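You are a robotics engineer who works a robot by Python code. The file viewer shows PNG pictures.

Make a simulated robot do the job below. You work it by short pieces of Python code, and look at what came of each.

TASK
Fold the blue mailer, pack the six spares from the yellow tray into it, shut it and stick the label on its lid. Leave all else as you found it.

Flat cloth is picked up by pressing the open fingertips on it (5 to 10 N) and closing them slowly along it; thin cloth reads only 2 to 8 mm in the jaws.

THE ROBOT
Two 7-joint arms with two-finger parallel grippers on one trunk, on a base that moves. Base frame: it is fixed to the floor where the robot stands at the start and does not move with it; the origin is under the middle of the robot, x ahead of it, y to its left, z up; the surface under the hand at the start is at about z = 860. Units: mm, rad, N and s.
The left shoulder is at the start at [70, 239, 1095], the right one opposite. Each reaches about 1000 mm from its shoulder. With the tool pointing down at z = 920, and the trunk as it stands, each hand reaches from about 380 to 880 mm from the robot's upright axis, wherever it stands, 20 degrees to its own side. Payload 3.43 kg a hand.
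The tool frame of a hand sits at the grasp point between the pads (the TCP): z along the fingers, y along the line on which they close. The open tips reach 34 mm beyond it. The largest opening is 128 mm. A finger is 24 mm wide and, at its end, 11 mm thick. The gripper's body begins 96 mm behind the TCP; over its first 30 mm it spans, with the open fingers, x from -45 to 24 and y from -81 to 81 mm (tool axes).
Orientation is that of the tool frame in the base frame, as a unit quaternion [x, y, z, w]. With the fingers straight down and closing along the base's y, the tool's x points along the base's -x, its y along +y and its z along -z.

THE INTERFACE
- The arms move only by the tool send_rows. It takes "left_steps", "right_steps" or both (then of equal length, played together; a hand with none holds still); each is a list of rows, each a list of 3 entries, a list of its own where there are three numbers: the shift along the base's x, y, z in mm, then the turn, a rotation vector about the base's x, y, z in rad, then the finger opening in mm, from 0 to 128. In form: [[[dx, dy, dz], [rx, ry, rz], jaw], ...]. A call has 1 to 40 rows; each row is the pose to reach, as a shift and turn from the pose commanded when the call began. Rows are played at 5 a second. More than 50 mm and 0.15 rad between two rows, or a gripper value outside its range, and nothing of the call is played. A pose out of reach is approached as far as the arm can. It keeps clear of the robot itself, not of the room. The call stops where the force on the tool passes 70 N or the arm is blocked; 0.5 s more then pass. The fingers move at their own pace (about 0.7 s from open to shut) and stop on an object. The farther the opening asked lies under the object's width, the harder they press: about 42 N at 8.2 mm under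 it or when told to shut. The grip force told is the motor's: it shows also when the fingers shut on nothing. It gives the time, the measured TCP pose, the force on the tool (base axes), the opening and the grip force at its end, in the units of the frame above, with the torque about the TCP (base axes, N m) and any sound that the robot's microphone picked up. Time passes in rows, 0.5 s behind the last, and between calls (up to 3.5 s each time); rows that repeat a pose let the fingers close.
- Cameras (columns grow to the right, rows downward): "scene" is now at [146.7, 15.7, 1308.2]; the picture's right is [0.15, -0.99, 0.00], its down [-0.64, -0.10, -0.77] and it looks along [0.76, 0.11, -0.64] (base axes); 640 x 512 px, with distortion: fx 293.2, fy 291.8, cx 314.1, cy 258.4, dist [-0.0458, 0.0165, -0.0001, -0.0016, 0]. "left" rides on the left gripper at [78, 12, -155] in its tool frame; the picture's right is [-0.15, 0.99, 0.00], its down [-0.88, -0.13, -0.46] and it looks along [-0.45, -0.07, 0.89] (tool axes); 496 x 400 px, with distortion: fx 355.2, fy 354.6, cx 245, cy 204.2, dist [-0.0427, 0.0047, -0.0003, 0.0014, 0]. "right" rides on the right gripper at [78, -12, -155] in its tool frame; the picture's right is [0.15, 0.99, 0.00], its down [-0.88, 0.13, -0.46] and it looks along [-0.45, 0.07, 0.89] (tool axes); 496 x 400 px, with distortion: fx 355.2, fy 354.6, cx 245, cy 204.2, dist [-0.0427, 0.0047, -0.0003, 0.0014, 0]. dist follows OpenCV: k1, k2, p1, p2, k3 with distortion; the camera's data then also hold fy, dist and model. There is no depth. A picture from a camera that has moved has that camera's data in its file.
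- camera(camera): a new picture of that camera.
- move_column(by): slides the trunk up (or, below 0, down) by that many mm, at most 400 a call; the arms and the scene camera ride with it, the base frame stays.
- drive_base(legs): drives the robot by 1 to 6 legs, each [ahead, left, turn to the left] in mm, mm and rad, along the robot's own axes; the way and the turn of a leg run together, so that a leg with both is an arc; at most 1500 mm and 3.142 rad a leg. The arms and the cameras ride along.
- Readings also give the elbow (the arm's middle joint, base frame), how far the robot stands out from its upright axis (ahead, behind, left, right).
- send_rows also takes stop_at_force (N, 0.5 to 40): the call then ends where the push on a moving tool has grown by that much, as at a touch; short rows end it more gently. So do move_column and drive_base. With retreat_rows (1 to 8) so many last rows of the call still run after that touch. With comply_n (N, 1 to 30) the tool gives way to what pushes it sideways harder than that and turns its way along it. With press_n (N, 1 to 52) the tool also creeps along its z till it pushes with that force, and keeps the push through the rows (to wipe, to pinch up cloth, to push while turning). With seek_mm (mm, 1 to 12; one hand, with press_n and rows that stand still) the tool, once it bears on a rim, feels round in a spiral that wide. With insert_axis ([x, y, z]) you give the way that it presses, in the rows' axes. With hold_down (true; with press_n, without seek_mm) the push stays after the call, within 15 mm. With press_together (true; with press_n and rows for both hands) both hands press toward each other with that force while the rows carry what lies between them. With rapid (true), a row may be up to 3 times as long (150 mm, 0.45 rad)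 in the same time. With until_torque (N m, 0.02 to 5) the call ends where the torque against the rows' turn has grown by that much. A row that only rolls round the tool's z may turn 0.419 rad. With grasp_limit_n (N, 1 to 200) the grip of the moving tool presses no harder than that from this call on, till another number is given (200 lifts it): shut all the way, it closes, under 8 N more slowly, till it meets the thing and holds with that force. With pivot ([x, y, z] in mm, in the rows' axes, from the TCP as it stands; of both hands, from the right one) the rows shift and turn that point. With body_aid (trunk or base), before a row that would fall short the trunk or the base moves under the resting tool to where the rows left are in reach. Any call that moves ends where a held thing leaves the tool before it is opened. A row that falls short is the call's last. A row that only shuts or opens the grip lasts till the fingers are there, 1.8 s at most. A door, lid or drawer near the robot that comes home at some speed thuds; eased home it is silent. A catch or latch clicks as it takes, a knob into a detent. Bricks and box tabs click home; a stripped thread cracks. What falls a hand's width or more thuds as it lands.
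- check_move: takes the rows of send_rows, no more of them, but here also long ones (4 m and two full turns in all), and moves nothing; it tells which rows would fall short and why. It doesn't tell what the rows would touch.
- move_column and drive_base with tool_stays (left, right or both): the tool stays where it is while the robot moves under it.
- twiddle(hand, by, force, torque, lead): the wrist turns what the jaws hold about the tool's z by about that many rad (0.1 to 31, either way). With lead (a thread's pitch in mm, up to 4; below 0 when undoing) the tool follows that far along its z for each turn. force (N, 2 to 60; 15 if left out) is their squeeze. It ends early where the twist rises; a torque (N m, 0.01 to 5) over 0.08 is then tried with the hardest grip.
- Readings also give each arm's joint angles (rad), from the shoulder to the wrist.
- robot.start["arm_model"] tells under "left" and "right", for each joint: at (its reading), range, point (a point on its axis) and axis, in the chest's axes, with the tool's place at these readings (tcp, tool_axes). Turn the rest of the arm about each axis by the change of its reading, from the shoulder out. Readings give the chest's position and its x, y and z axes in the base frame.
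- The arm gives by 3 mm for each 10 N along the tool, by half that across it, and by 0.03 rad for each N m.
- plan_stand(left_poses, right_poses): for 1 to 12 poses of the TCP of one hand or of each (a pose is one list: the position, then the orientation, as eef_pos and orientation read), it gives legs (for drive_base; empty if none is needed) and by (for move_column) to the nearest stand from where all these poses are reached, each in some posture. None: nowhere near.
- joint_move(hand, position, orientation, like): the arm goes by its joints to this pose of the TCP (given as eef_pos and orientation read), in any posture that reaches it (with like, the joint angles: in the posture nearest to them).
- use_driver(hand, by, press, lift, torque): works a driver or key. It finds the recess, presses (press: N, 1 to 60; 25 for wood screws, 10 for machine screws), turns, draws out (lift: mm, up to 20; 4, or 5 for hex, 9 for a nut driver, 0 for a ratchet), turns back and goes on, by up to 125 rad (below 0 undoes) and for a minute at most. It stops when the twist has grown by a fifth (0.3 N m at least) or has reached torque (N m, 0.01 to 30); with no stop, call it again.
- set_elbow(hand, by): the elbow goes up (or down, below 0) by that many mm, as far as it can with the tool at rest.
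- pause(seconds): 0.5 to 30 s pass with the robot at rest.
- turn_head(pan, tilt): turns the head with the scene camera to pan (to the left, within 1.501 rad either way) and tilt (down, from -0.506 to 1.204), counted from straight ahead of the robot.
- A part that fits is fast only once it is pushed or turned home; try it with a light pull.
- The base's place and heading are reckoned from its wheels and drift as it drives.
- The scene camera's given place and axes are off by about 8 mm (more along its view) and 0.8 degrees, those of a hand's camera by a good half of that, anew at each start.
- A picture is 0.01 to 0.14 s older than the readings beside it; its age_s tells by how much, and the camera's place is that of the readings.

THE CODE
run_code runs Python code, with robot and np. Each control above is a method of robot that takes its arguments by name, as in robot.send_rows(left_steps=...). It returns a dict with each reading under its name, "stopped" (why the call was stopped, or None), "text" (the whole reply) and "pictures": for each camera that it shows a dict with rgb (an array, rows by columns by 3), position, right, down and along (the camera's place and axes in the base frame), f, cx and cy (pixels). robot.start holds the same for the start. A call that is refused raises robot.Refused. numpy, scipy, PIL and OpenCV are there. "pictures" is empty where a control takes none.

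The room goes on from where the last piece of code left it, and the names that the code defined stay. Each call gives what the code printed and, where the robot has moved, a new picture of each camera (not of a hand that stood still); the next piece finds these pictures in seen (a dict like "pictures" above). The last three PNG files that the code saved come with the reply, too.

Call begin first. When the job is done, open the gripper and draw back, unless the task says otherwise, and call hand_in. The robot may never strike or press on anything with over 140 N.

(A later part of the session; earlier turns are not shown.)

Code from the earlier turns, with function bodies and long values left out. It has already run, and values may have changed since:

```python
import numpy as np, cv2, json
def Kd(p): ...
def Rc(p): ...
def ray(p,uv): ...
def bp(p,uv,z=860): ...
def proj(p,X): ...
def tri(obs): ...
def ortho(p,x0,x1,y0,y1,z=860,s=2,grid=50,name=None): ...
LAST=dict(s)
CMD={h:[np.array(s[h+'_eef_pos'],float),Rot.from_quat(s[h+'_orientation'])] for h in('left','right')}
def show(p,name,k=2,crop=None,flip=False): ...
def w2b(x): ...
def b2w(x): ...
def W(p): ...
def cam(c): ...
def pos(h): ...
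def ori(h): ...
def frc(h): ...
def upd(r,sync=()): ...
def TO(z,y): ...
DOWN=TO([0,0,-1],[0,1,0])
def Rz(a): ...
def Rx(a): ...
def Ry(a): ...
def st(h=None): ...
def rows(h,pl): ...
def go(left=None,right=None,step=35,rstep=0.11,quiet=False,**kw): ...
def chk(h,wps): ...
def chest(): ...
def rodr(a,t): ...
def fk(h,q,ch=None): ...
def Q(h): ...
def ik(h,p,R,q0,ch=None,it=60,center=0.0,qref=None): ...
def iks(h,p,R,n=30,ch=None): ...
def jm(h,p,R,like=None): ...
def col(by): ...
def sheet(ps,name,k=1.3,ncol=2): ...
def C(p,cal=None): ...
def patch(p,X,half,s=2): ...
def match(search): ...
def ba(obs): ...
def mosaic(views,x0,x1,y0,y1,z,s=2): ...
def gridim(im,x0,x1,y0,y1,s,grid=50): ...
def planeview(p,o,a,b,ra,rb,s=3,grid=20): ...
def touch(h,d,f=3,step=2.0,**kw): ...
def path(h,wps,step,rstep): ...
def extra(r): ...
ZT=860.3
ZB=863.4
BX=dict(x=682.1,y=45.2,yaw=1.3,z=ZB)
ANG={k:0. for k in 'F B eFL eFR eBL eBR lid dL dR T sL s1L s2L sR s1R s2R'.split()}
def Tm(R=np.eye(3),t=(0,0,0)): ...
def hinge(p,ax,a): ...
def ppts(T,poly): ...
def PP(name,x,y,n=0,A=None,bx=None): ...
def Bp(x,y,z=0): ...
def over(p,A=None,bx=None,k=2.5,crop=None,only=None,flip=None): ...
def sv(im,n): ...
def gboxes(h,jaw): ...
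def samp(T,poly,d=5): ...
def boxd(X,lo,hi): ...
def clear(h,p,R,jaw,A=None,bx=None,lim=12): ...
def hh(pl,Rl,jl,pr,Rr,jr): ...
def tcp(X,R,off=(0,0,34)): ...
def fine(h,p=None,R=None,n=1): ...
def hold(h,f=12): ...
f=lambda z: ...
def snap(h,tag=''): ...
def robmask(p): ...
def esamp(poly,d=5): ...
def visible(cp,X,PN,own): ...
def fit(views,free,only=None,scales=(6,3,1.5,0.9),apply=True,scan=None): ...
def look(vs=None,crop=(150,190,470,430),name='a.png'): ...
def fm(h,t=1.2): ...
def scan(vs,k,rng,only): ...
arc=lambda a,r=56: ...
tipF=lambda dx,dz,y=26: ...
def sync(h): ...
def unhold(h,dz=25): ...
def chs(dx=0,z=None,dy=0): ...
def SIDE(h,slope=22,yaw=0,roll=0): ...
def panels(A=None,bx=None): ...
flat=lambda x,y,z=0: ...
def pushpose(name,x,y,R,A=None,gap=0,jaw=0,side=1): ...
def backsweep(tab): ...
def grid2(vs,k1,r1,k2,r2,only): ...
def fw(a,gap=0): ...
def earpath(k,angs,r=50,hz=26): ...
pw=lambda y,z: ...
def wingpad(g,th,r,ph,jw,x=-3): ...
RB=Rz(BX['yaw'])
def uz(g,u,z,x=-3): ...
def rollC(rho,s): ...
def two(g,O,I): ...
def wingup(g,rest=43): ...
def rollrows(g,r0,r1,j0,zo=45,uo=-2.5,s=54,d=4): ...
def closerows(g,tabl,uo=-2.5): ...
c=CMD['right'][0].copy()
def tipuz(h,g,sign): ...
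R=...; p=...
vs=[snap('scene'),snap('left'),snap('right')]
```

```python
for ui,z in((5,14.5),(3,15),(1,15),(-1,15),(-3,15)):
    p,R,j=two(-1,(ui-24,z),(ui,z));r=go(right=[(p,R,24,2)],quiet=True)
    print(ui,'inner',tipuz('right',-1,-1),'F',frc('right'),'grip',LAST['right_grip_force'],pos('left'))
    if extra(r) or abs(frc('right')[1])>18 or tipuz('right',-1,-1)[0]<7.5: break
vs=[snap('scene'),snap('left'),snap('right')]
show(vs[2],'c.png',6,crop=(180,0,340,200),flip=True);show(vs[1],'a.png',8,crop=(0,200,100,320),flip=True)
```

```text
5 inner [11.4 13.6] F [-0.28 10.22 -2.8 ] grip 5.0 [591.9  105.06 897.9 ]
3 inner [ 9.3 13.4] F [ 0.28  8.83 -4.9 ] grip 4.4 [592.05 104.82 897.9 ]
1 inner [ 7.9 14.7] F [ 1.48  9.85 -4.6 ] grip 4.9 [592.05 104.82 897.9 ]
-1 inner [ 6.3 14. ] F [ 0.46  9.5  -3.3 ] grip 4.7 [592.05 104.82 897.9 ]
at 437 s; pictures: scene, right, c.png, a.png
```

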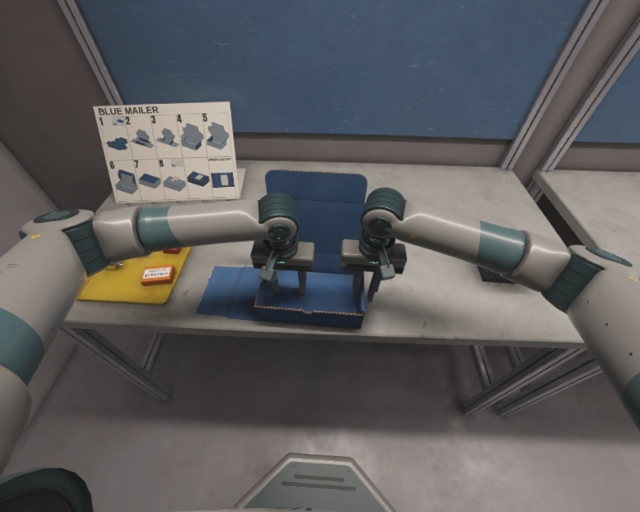

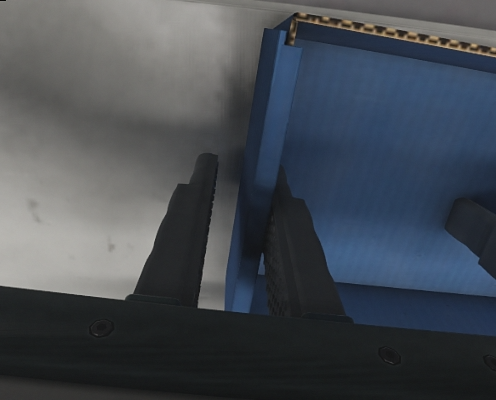

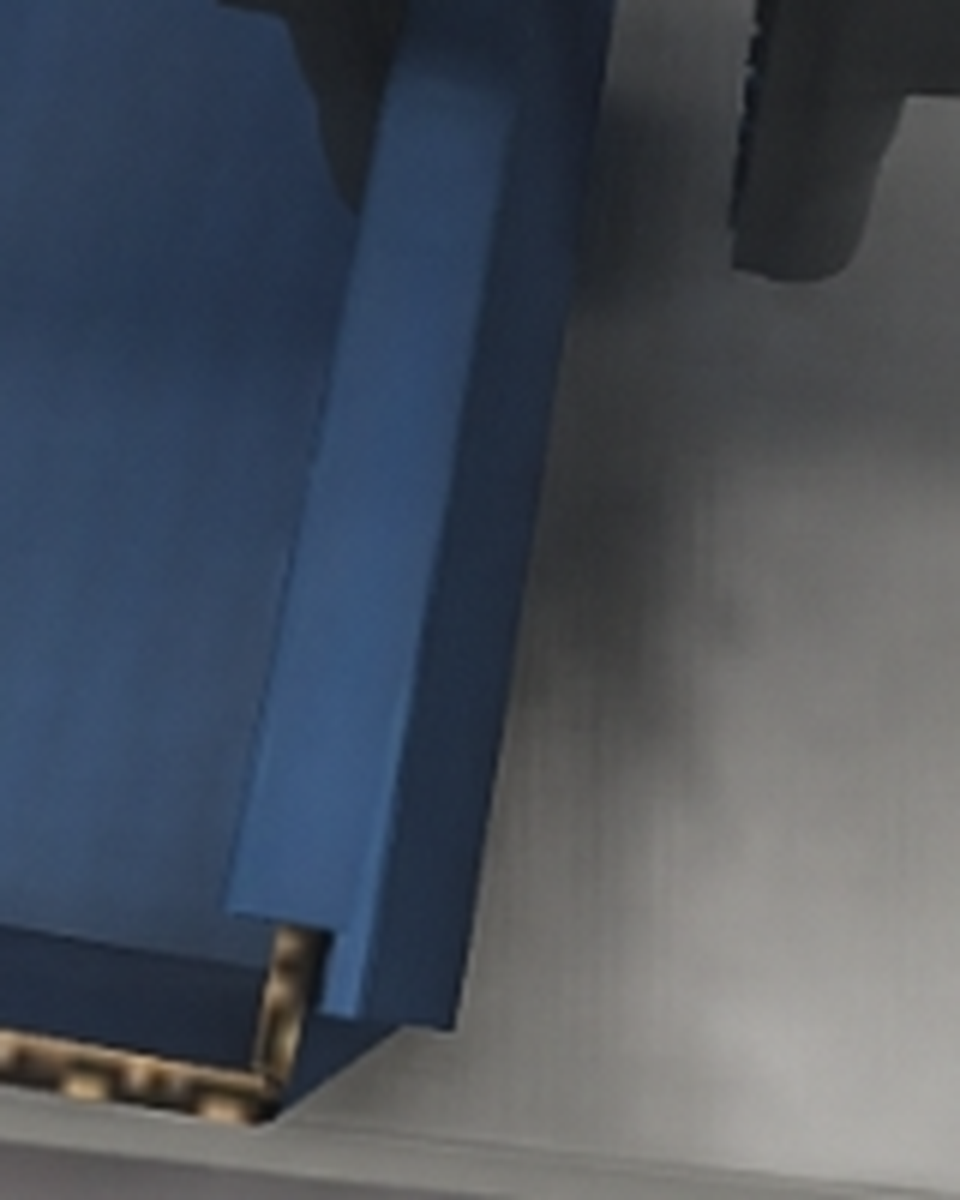

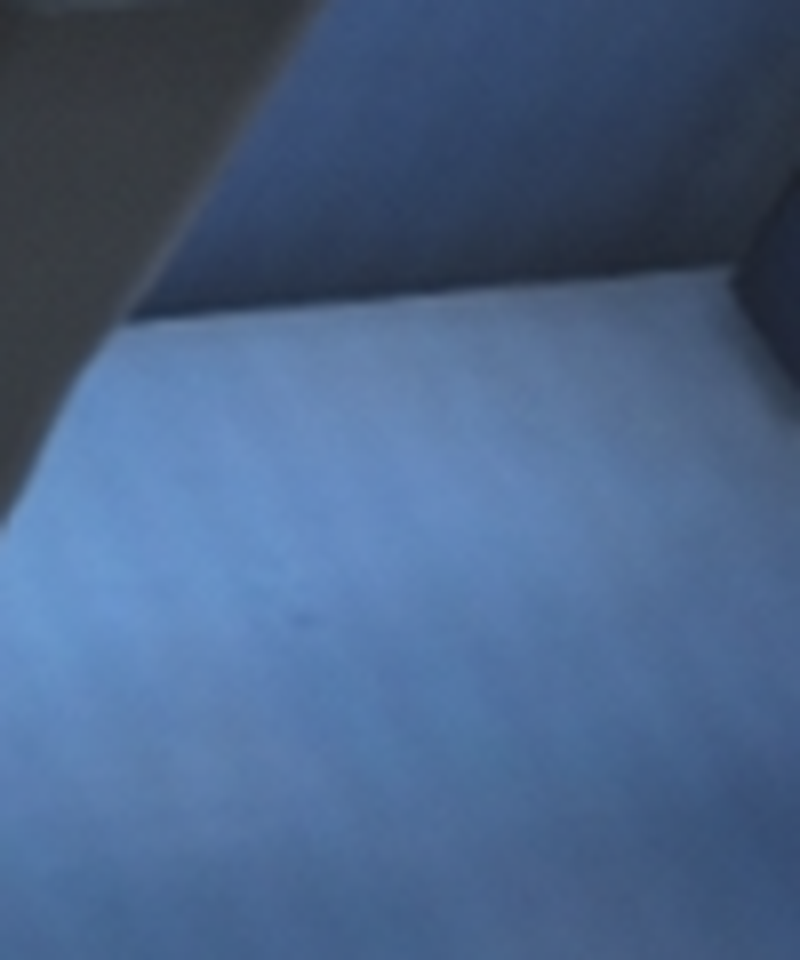

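```python
for ui,z in((-1,13),(-0.5,11),(0,9),(0,7)):
    p,R,j=two(-1,(ui-24,z),(ui,z));r=go(right=[(p,R,24,2)],quiet=True)
    print(ui,z,'inner',tipuz('right',-1,-1),'F',frc('right'),'grip',LAST['right_grip_force'],pos('left'))
    if extra(r) or frc('right')[2]>8: break
vs=[snap('scene'),snap('left'),snap('right')]
show(vs[2],'c.png',6,crop=(180,0,340,200),flip=True);show(vs[1],'a.png',8,crop=(0,200,100,320),flip=True)
```

```text
-1 13 inner [ 6.1 14. ] F [ 0.41 11.27 -0.4 ] grip 5.5 [592.05 104.82 897.9 ]
-0.5 11 inner [ 6.1 14. ] F [0.05 9.92 4.2 ] grip 4.5 [591.92 104.75 897.9 ]
0 9 inner [ 6.2 12.7] F [-1.05  7.73  6.2 ] grip 3.6 [592.02 104.72 897.9 ]
0 7 inner [ 6.2 10.1] F [-0.97  9.98  7.6 ] grip 4.9 [591.92 104.75 897.9 ]
at 440 s; pictures: scene, right, c.png, a.png
```

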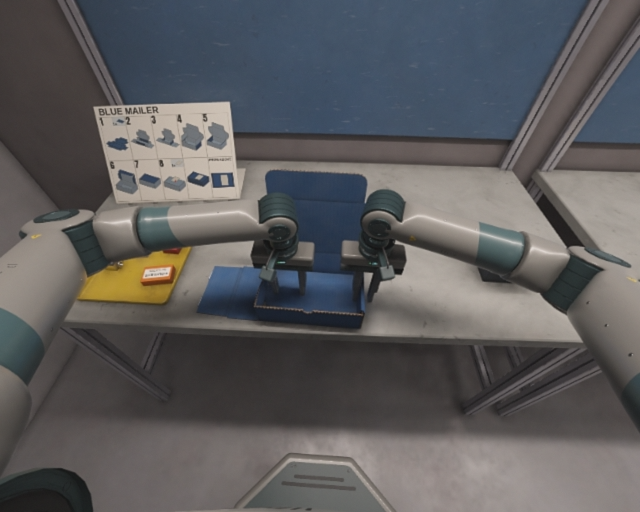

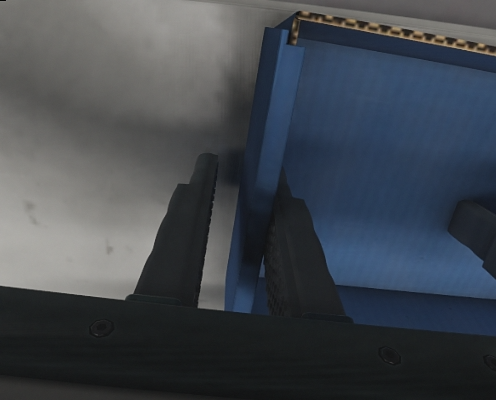

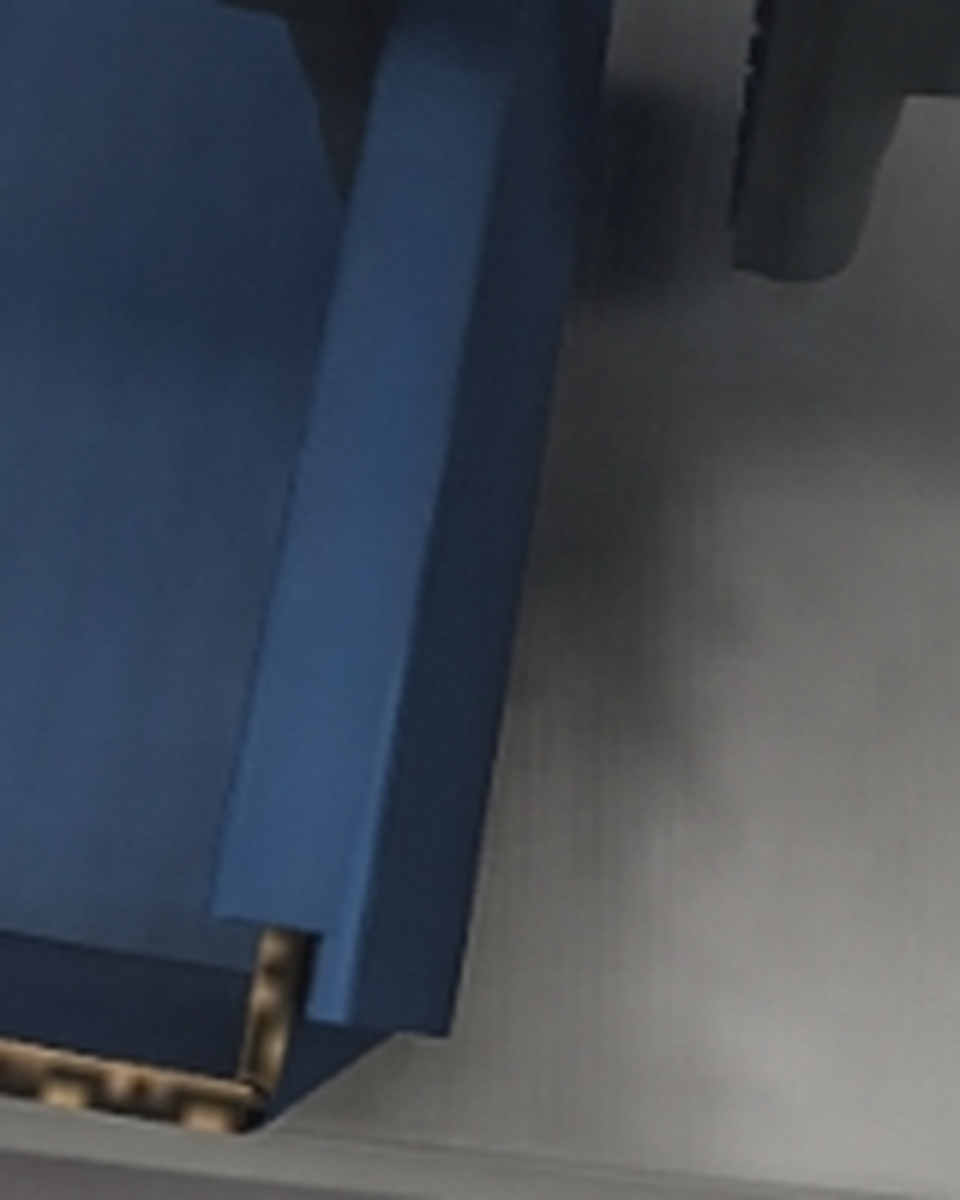

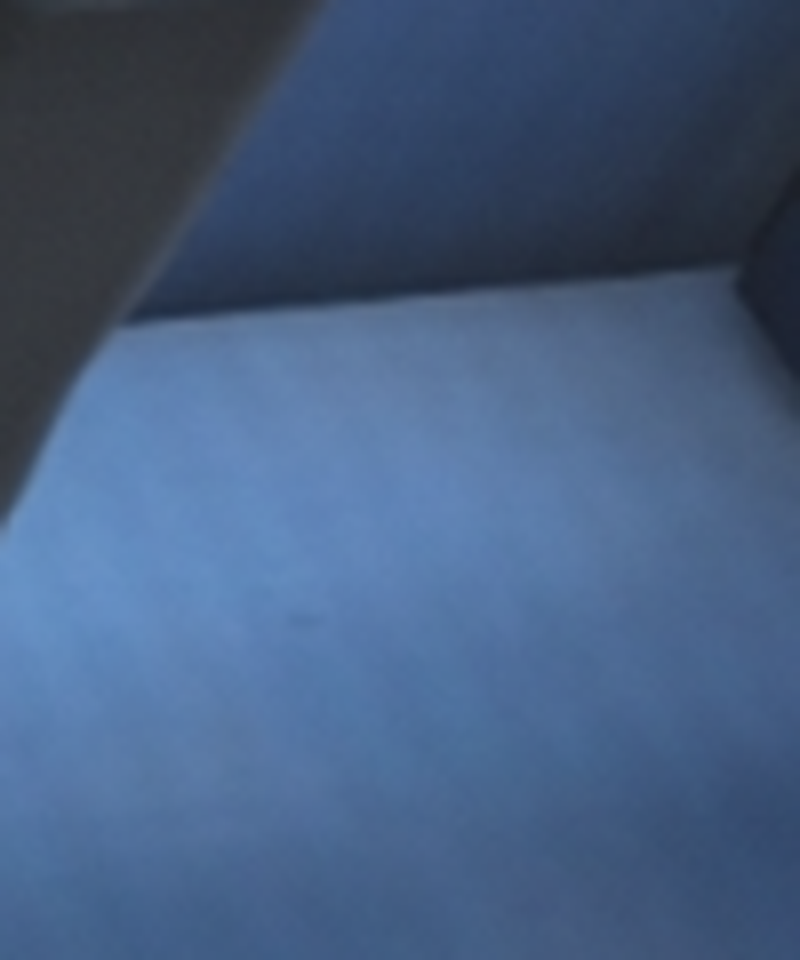

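```python
def cu(pt,crop,k): return (crop[2]-pt[0]/k-0.5,crop[3]-pt[1]/k-0.5)
def toB(X): return (RB.inv().apply(np.array(X)-Bp(0,0,0))).round(1)
cr=(180,0,340,200);v=C(vs[2])
for nm,pts,z in(('outer bottom',[(610,10),(447,1036)],ZT+1.5),('outer top',[(505,100),(352,1022)],ZB+75),('inner top',[(378,60),(213,915)],ZB+76),('ear top',[(260,930),(310,935),(243,1080)],ZB+70)):
    print(nm,[toB(bp(v,cu(p,cr,6),z)) for p in pts])
print(toB(bp(C(vs[1]),cu((738,285),(0,200,100,320),8),ZB+3)),toB(bp(C(vs[1]),cu((400,300),(0,200,100,320),8),ZB)))
print(toB(pos('right')+ori('right').apply([0,12.1,34])))
fit(vs,['x','y','yaw'],only=['base','sL','s2L','sR','B','lid'],scales=(1.5,0.9),apply=False)
sv(over(vs[1],k=3),'a.png')
```

```text
outer bottom [array([  19.9, -124.2,   -1.6]), array([ -79.9, -124.1,   -1.6])]
outer top [array([ -25.2, -124.4,   75. ]), array([ -80., -125.,   75.])]
inner top [array([ -23.9, -115.9,   76. ]), array([ -75.9, -116.5,   76. ])]
ear top [array([ -76.1, -118.3,   70. ]), array([ -75.9, -121.1,   70. ]), array([ -83.8, -118.9,   70. ])]
[  74.8 -117.4    3. ] [ 79.4 -88.9   0. ]
[  -1.2 -114.5   10.1]
{'x': 585.9, 'y': 53.3, 'yaw': -1.2}
at 440 s; pictures: a.png
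```

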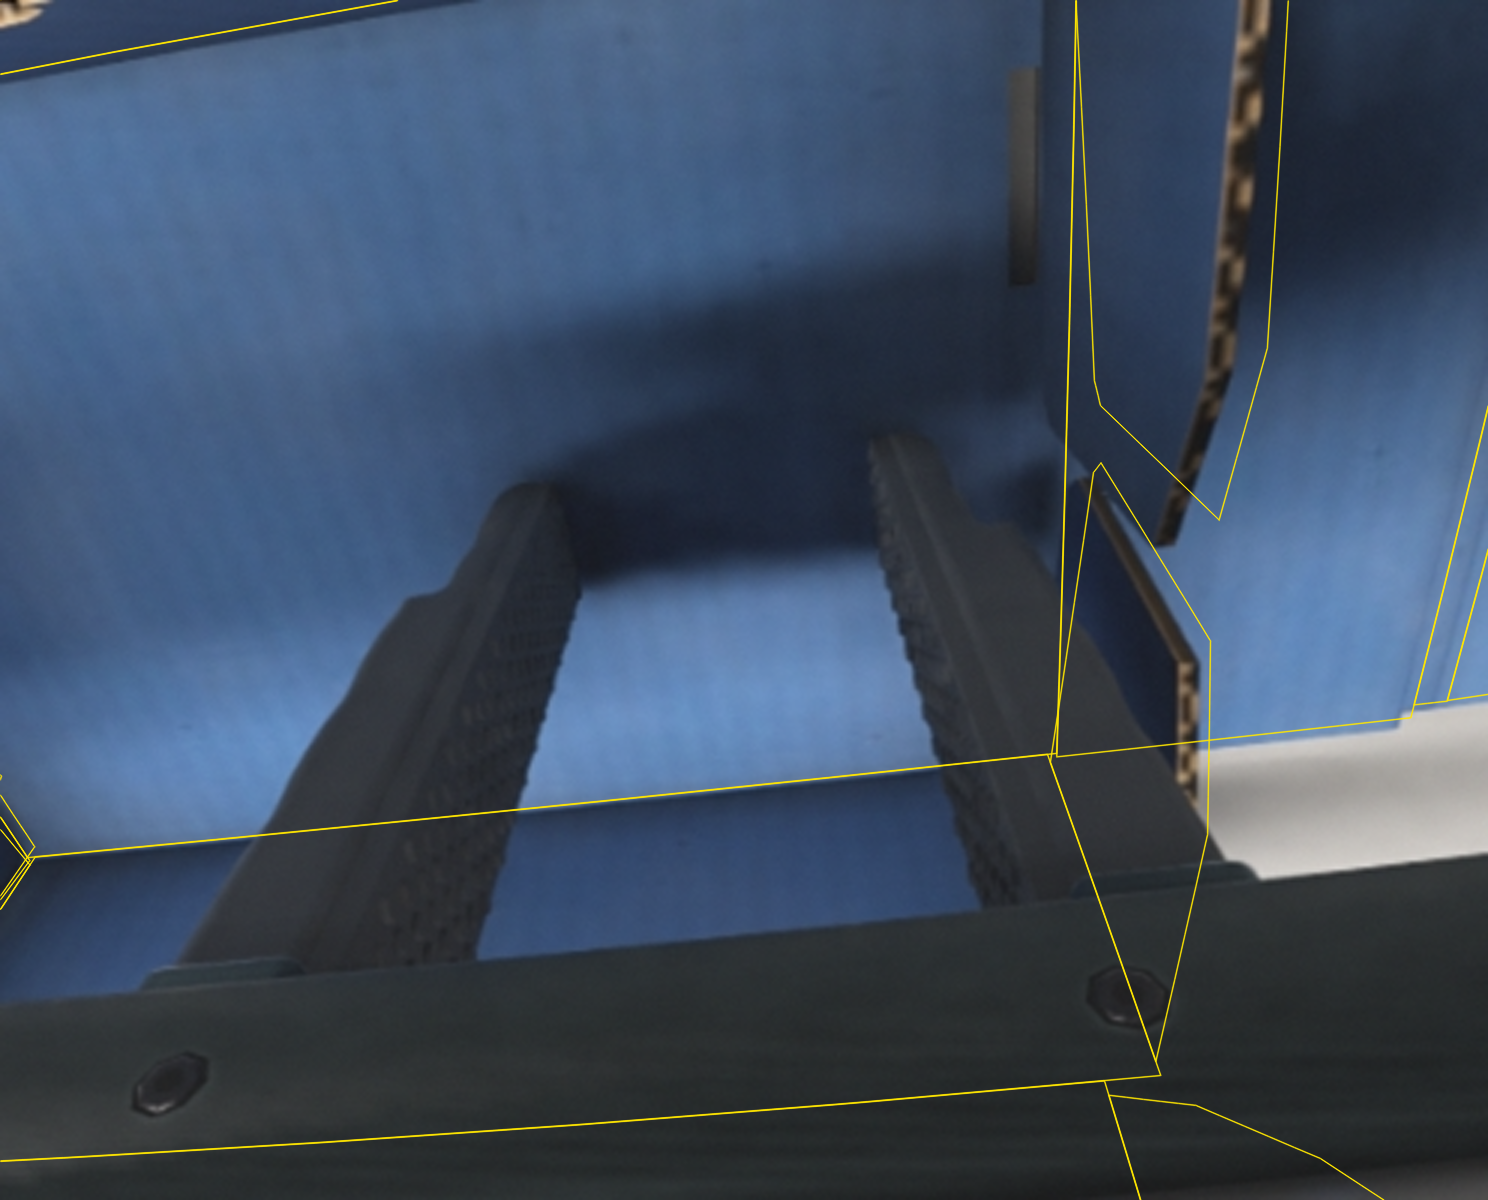

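```python
print([k for k in LAST])
p,R,j=two(-1,(-10,12),(14,12));go(right=[(p,R,24,3)])
p,R,j=two(-1,(-14,12),(26,12));r=go(right=[(p,R,40,3)]);print(r['text'])
p,R,j=two(-1,(-14,100),(26,100));go(right=[(p,R,40)],step=15)
vs=[snap('scene'),snap('left'),snap('right')]
show(vs[2],'c.png',5,crop=(150,0,370,220),flip=True)
```

```text
['stopped', 'text', 'time', 'left_eef_pos', 'left_orientation', 'left_wrist_force', 'left_wrist_torque', 'left_finger_gap', 'left_grip_force', 'left_joint angles', 'left_elbow', 'right_eef_pos', 'right_orientation', 'right_wrist_force', 'right_wrist_torque', 'right_finger_gap', 'right_grip_force', 'right_joint angles', 'right_elbow', 'trunk travel left (down, up)', 'robot x, y, heading', 'stands out', 'chest position', 'chest axes', 'head pan, tilt', 'pictures', 'arm_model', "left joints allow a turn about the tool's z of", 'left hand out of reach, approached as far as the arm can', 'taken', "right joints allow a turn about the tool's z of", 'right hand out of reach, approached as far as the arm can', 'stopped in row 13 (right hand)', 'left_mean force', 'right_mean force', 'stopped in row 16 (left hand)', 'stopped in row 11 (right hand)', 'right_still pressing with', 'stopped in row 3 (left hand)', 'stopped in row 13 (left hand)', 'stopped in row 7 (left hand)', 'stopped in row 5 (left hand)', 'stopped in row 10 (left hand)', 'stopped in row 4 (right hand)', 'left_still pressing with']
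right p [580.35 -68.29 909.1 ] z [-0.  0. -1.] y [0.02 1.   0.  ] F [ 0.66  0.14 -0.5 ] gap 23.9 grip 0.0 t 440.6
right p [579.98 -65.4  910.4 ] z [-0.  0. -1.] y [0.02 1.   0.  ] F [-0.86 -0.5   0.1 ] gap 39.9 grip 0.0 t 441.5
time: 441.5
left_eef_pos: [545.2, 253.4, 897.9]
left_orientation: [-0.121, 0.992, 0.005, 0.043]
left_wrist_force: [-0.8, -1.1, 23.6]
left_still pressing with: 24
left_wrist_torque: [0.11, 0.31, 0.0]
left_finger_gap: 55.8
left_grip_force: 0.1
left_joint angles: [1.182, 0.525, -1.496, 1.888, 1.127, -1.536, 1.335]
left_elbow: [340.4, 536.1, 1150.3]
right_eef_pos: [577.3, 85.9, 910.4]
right_orientation: [-0.118, 0.993, 0.002, -0.001]
right_wrist_force: [-0.7, -0.7, 0.1]
right_wrist_torque: [0.01, 0.02, -0.01]
right_finger_gap: 39.9
right_grip_force: 0.0
right_joint angles: [1.103, 0.428, -1.347, 1.84, -1.976, 1.689, -1.777]
right_elbow: [557.0, -249.8, 1120.1]
right joints allow a turn about the tool's z of: [4.887, -1.222]
trunk travel left (down, up): [-774.0, 166.0]
robot x, y, heading: [39.4, 10.9, 0.263]
stands out: [591.0, 299.0, 493.0, 459.0]
chest position: [40.2, 10.3, 1294.0]
chest axes: [[0.9653, 0.261, -0.0023], [-0.261, 0.9654, 0.0003], [0.0023, 0.0003, 1.0]]
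head pan, tilt: [0.049, 0.848]
right p [579.89 -64.96 997.9 ] z [-0.  0. -1.] y [0.02 1.   0.  ] F [ 0.97 -0.26 -0.8 ] gap 39.9 grip 0.0 t 443.1
at 443 s; pictures: scene, right, c.png
```

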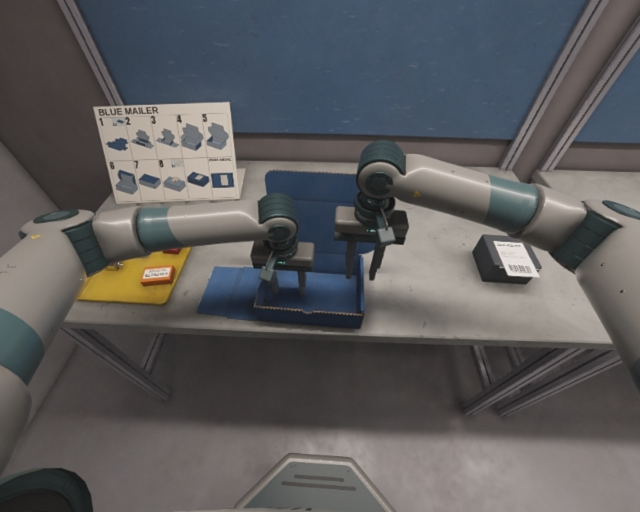

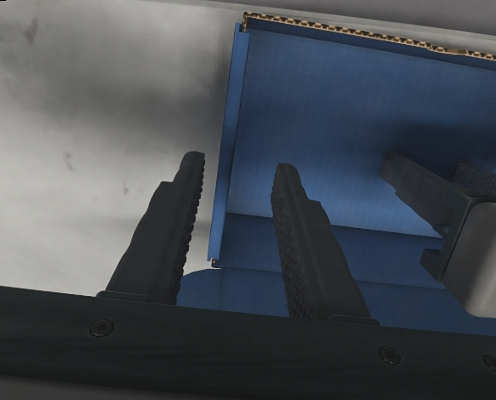

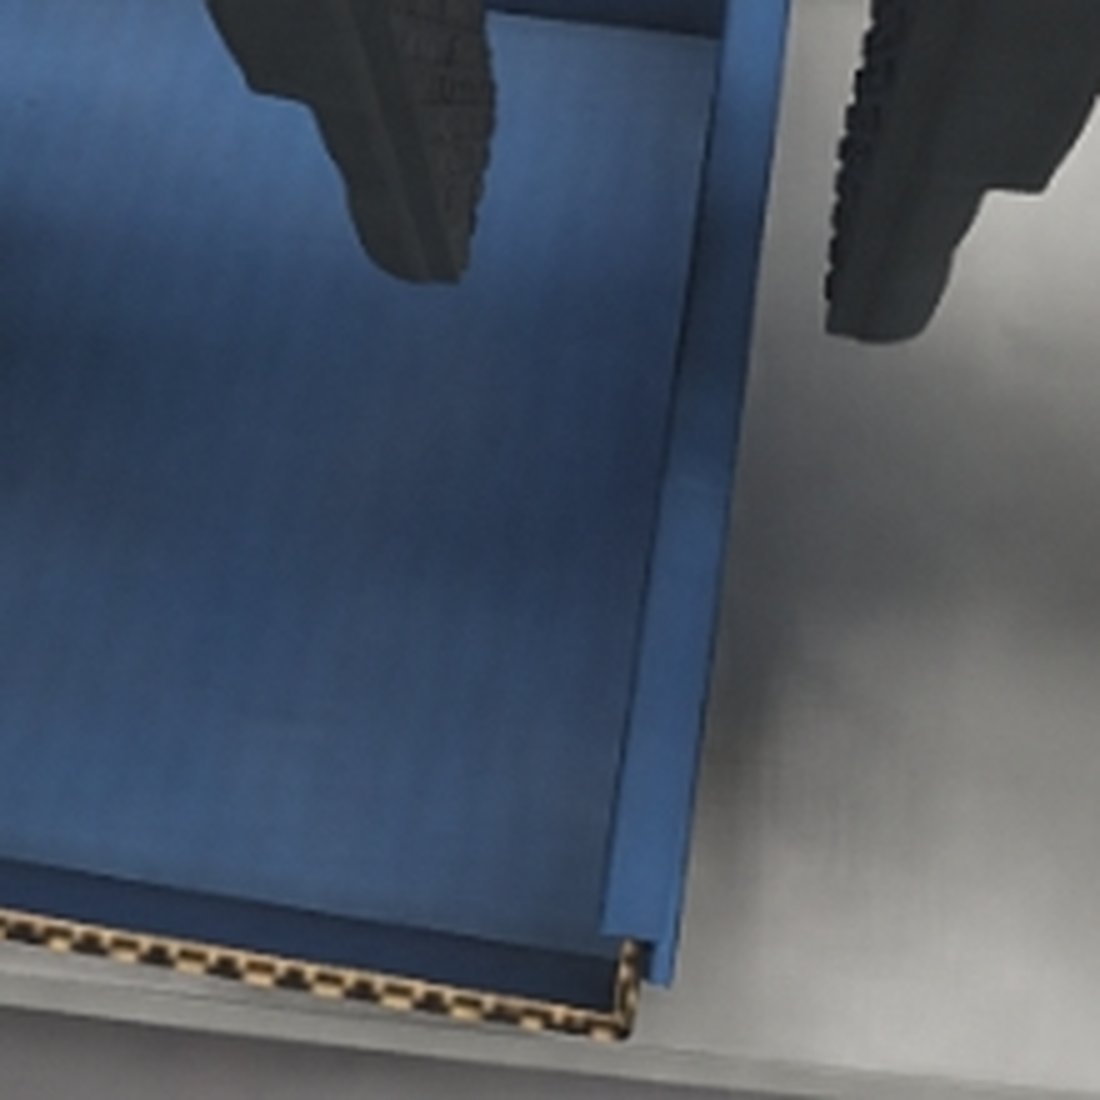

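```python
BX['y']-=2.3
unhold('left',30)
go(left=[(pos('left')+[-15,0,70],),([540,330,1080],DOWN,128)],step=30)
Rv=RB*Rx(-35)*Ry(8)*DOWN
pv=tcp(Bp(5,-45,78),Rv)
print(clear('right',pv,Rv,40,lim=20));chk('right',[(pv+[0,0,30],Rv),(pv,Rv)])
```

```text
left p [ 540.47  330.26 1078.9 ] z [-0.   -0.01 -1.  ] y [ 0.    1.   -0.01] F [-0.8   0.11  0.  ] gap 127.9 grip 0.0 t 448.1
{'lid': (16.4, 'side'), 'T': (17.8, 'side')}
every row is in reach
at 448 s; pictures: scene, left
```

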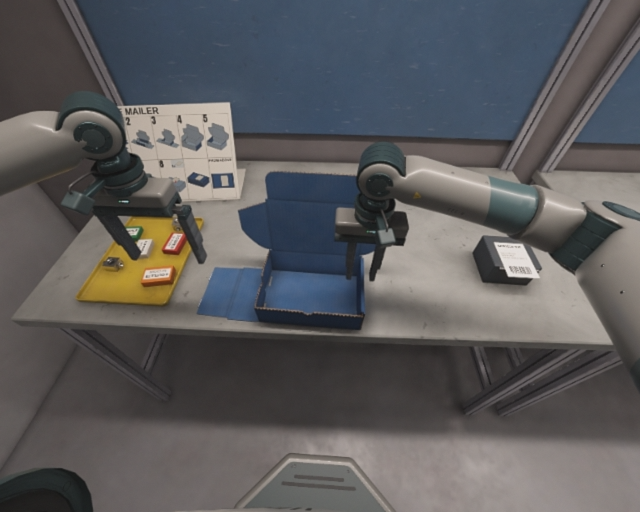

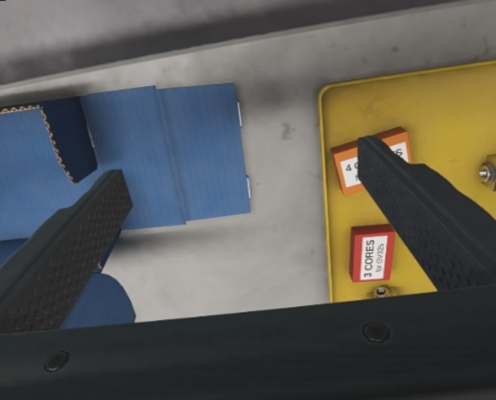

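```python
Rv=RB*Rx(-32)*DOWN
pv=tcp(Bp(-5,-55,70),Rv)
print(clear('right',pv,Rv,40,lim=20))
go(right=[(pos('right')+[-5,50,20],),(pv+[0,0,25],Rv,40),(pv,Rv,40)],step=20)
v=snap('right');show(v,'c.png',4,crop=(60,0,400,300),flip=True)
```

```text
{}
right p [579.54   9.95 962.  ] z [-0.01 -0.53 -0.85] y [ 0.01  0.85 -0.53] F [0.25 0.55 1.5 ] gap 39.9 grip 0.1 t 451.6
at 452 s; pictures: scene, right, c.png
```

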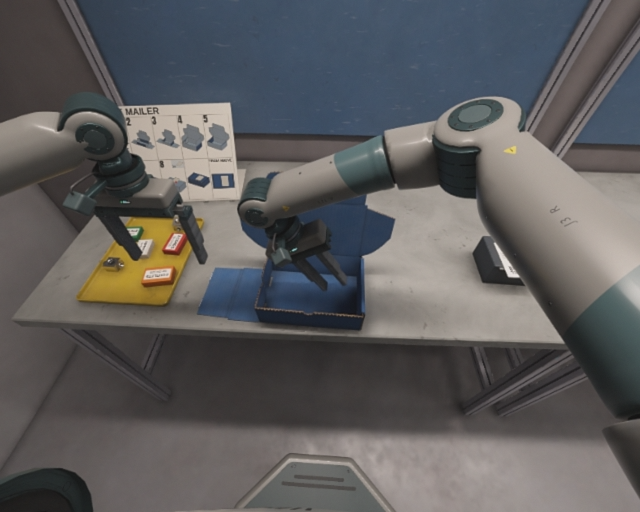

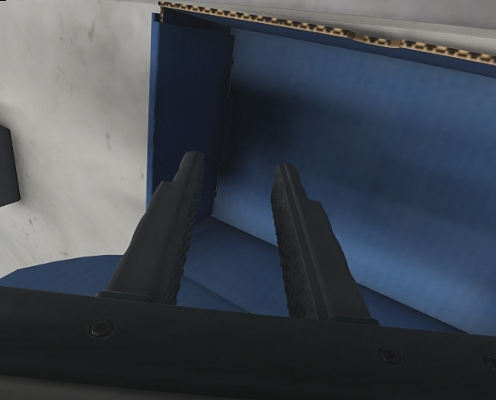

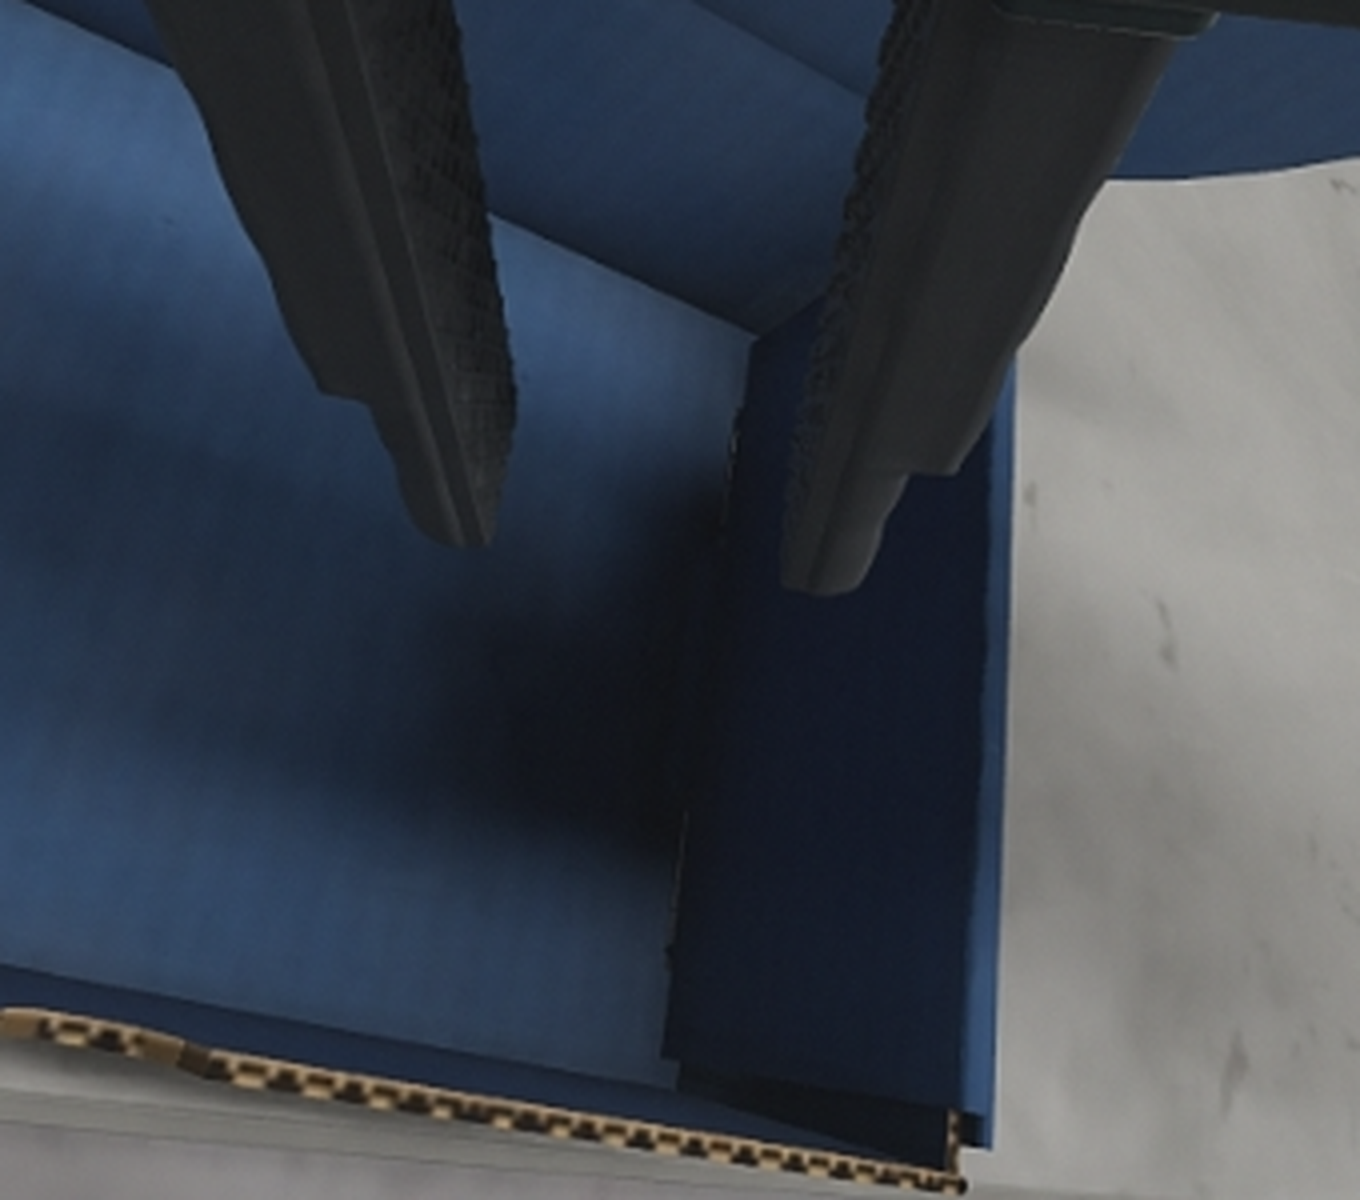

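```python
def bright(p,name,k,crop,gam=0.5,flip=True):
    q=dict(p);q['rgb']=(255*(p['rgb']/255.)**gam).astype('u1');show(q,name,k,crop,flip)
bright(v,'b.png',6,(170,10,290,230))
Rd=RB*DOWN
go(right=[(pv+[0,0,40],Rv,0),(Bp(-3,-116,76+34+25),Rd,0),(Bp(-3,-116,76+34+6),Rd,0)],step=20)
touch('right',[0,0,-14],3,1.0)
z0=pos('right')[2];print('top',z0-34-ZB)
sync('right');r=go(right=[(None,None,0,10)],press_n=14);print('top',pos('right')[2]-34-ZB)
unhold('right',40)
go(right=[(pv+[0,0,40],Rv,40),(pv,Rv,40)],step=20)
v=snap('right');bright(v,'c.png',6,(170,10,290,230))
```

```text
right p [579.52 -67.14 979.2 ] z [ 0. -0. -1.] y [ 0.02  1.   -0.  ] F [ 0.31 -0.39 -0.1 ] gap 0.0 grip 32.6 t 454.0
STOPPED stopped in row 9 (right hand): the force on the tool changed by as much as was asked; the commanded pose now lies on the row's line, as far along as the tool got
right p [579.38 -68.45 974.1 ] z [ 0. -0. -1.] y [ 0.02  1.   -0.  ] F [ 0.37  0.63 -0.9 ] gap 0.0 grip 32.4 t 456.2
   off target by 8.8 mm 0.005 rad
top 76.70000000000005
right p [579.38 -68.45 973.6 ] z [ 0. -0. -1.] y [ 0.02  1.   -0.  ] F [-2.86 -1.41 13.4 ] gap 0.0 grip 32.6 t 458.4
top 76.20000000000005
right p [580.08  10.42 960.6 ] z [-0.01 -0.53 -0.85] y [ 0.02  0.85 -0.53] F [ 0.23  0.46 -0.3 ] gap 39.7 grip 0.2 t 462.1
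at 462 s; pictures: scene, b.png, c.png
```

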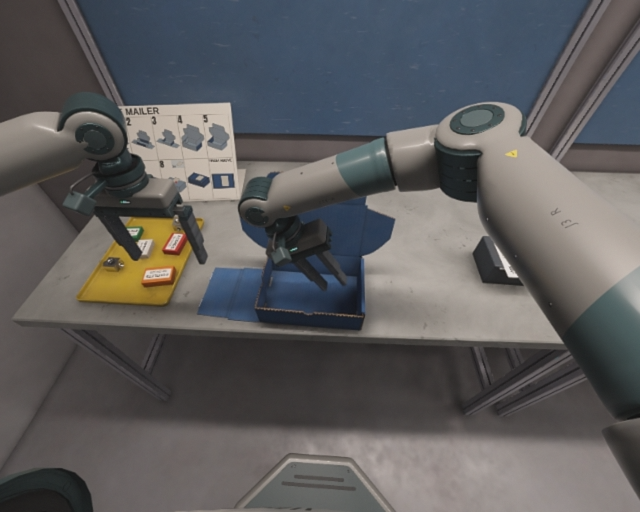

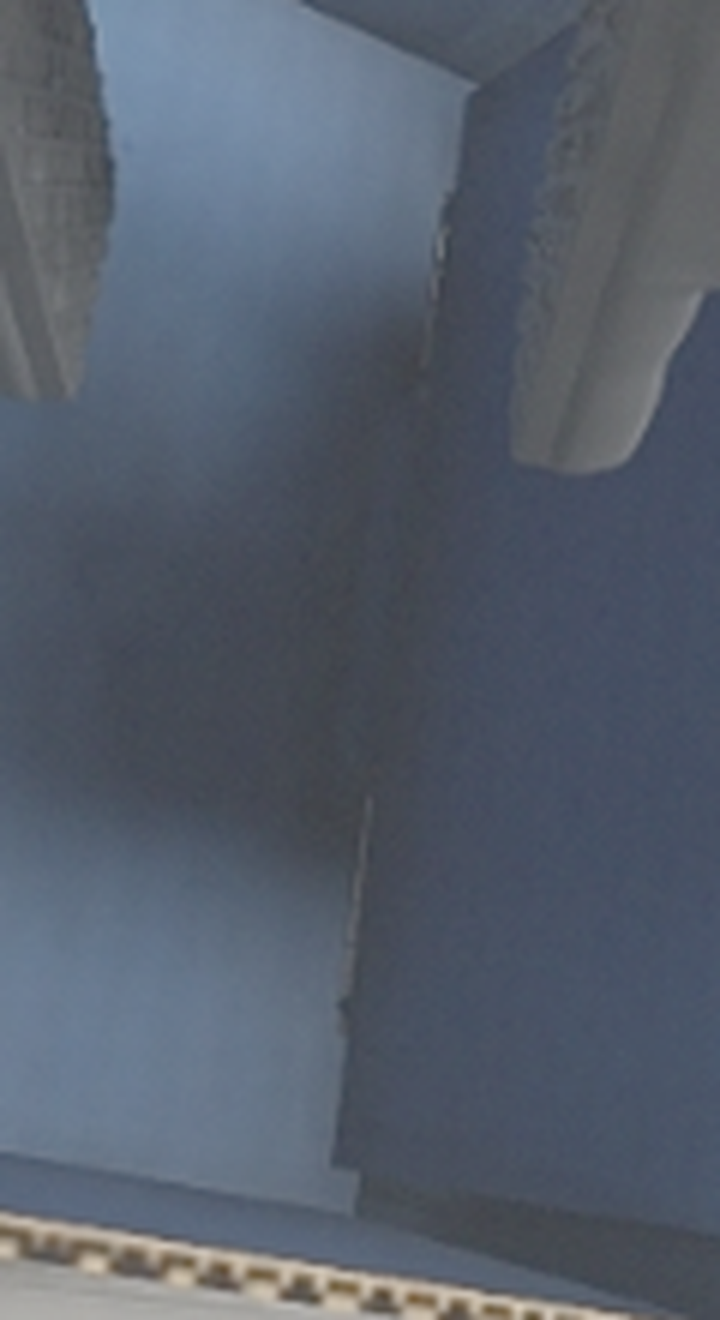

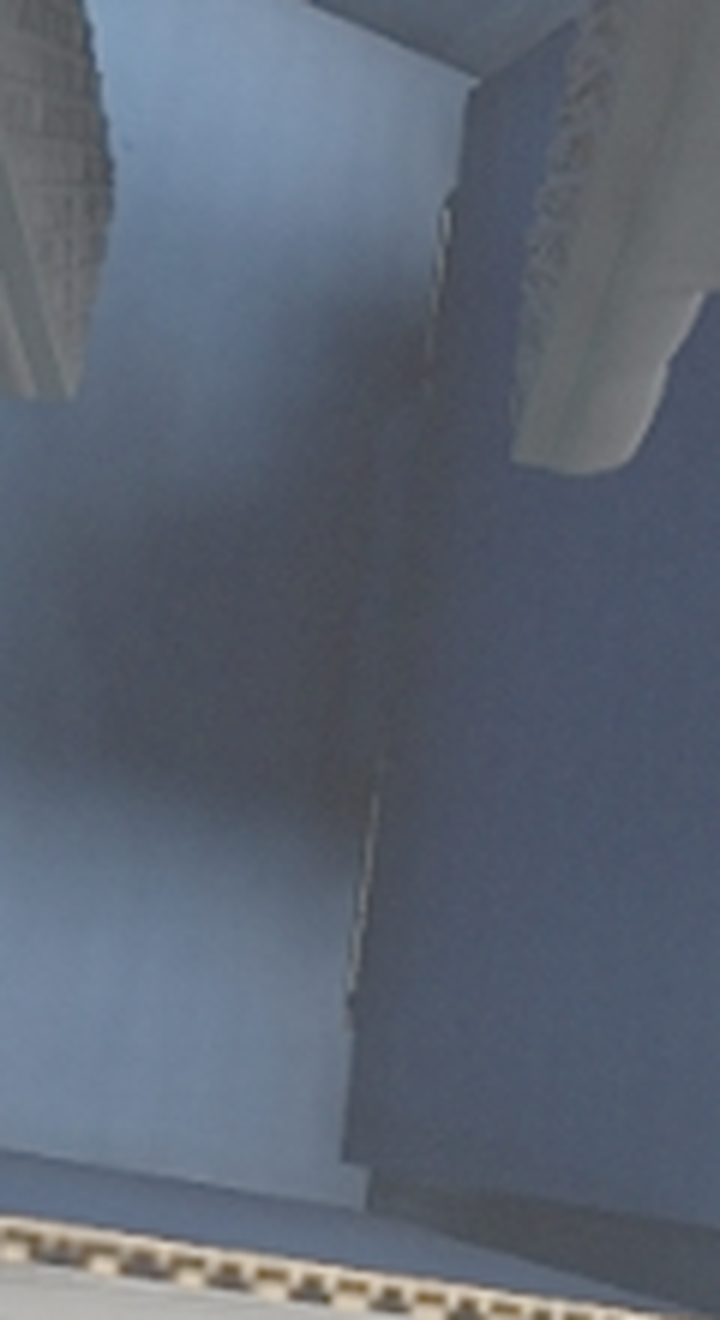

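```python
print([k for k in LAST][30:])
go(right=[(pv+[-10,-20,50],Rv,56),([540,-60,1050],DOWN,56)],step=25)
go(left=[([545,250,1050],DOWN,90)])
vs=[snap('scene'),snap('left'),snap('right')]
fit(vs,['x','y','yaw'],only=['base','sL','s2L','B','lid','T'],scales=(2,1.5,0.9))
scan(vs,'F',np.arange(78,95,1),['F','eFL']);scan(vs,'eFL',np.arange(72,98,1),['eFL']);scan(vs,'eBL',np.arange(72,98,1),['eBL']);look(vs,crop=(170,150,450,360));
```

```text
["right joints allow a turn about the tool's z of", 'right hand out of reach, approached as far as the arm can', 'stopped in row 13 (right hand)', 'left_mean force', 'right_mean force', 'stopped in row 16 (left hand)', 'stopped in row 11 (right hand)', 'right_still pressing with', 'stopped in row 3 (left hand)', 'stopped in row 13 (left hand)', 'stopped in row 7 (left hand)', 'stopped in row 5 (left hand)', 'stopped in row 10 (left hand)', 'stopped in row 4 (right hand)', 'left_still pressing with', 'stopped in row 9 (right hand)']
right p [ 540.08  -60.58 1051.5 ] z [ 0.  0. -1.] y [0. 1. 0.] F [ 0.84 -0.74  0.  ] gap 56.0 grip 0.0 t 464.6
left p [ 544.63  249.06 1048.9 ] z [-0. -0. -1.] y [ 0.  1. -0.] F [-0.32 -0.02  0.5 ] gap 90.0 grip 0.0 t 465.7
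{'x': 583.6, 'y': 44.5, 'yaw': -1.2}
F 86.0 score 166.1 median 119.2
eFL 92.0 score 34.3 median 19.7
eBL 85.0 score 46.9 median 32.1
at 466 s; pictures: scene, right, left, a.png
```

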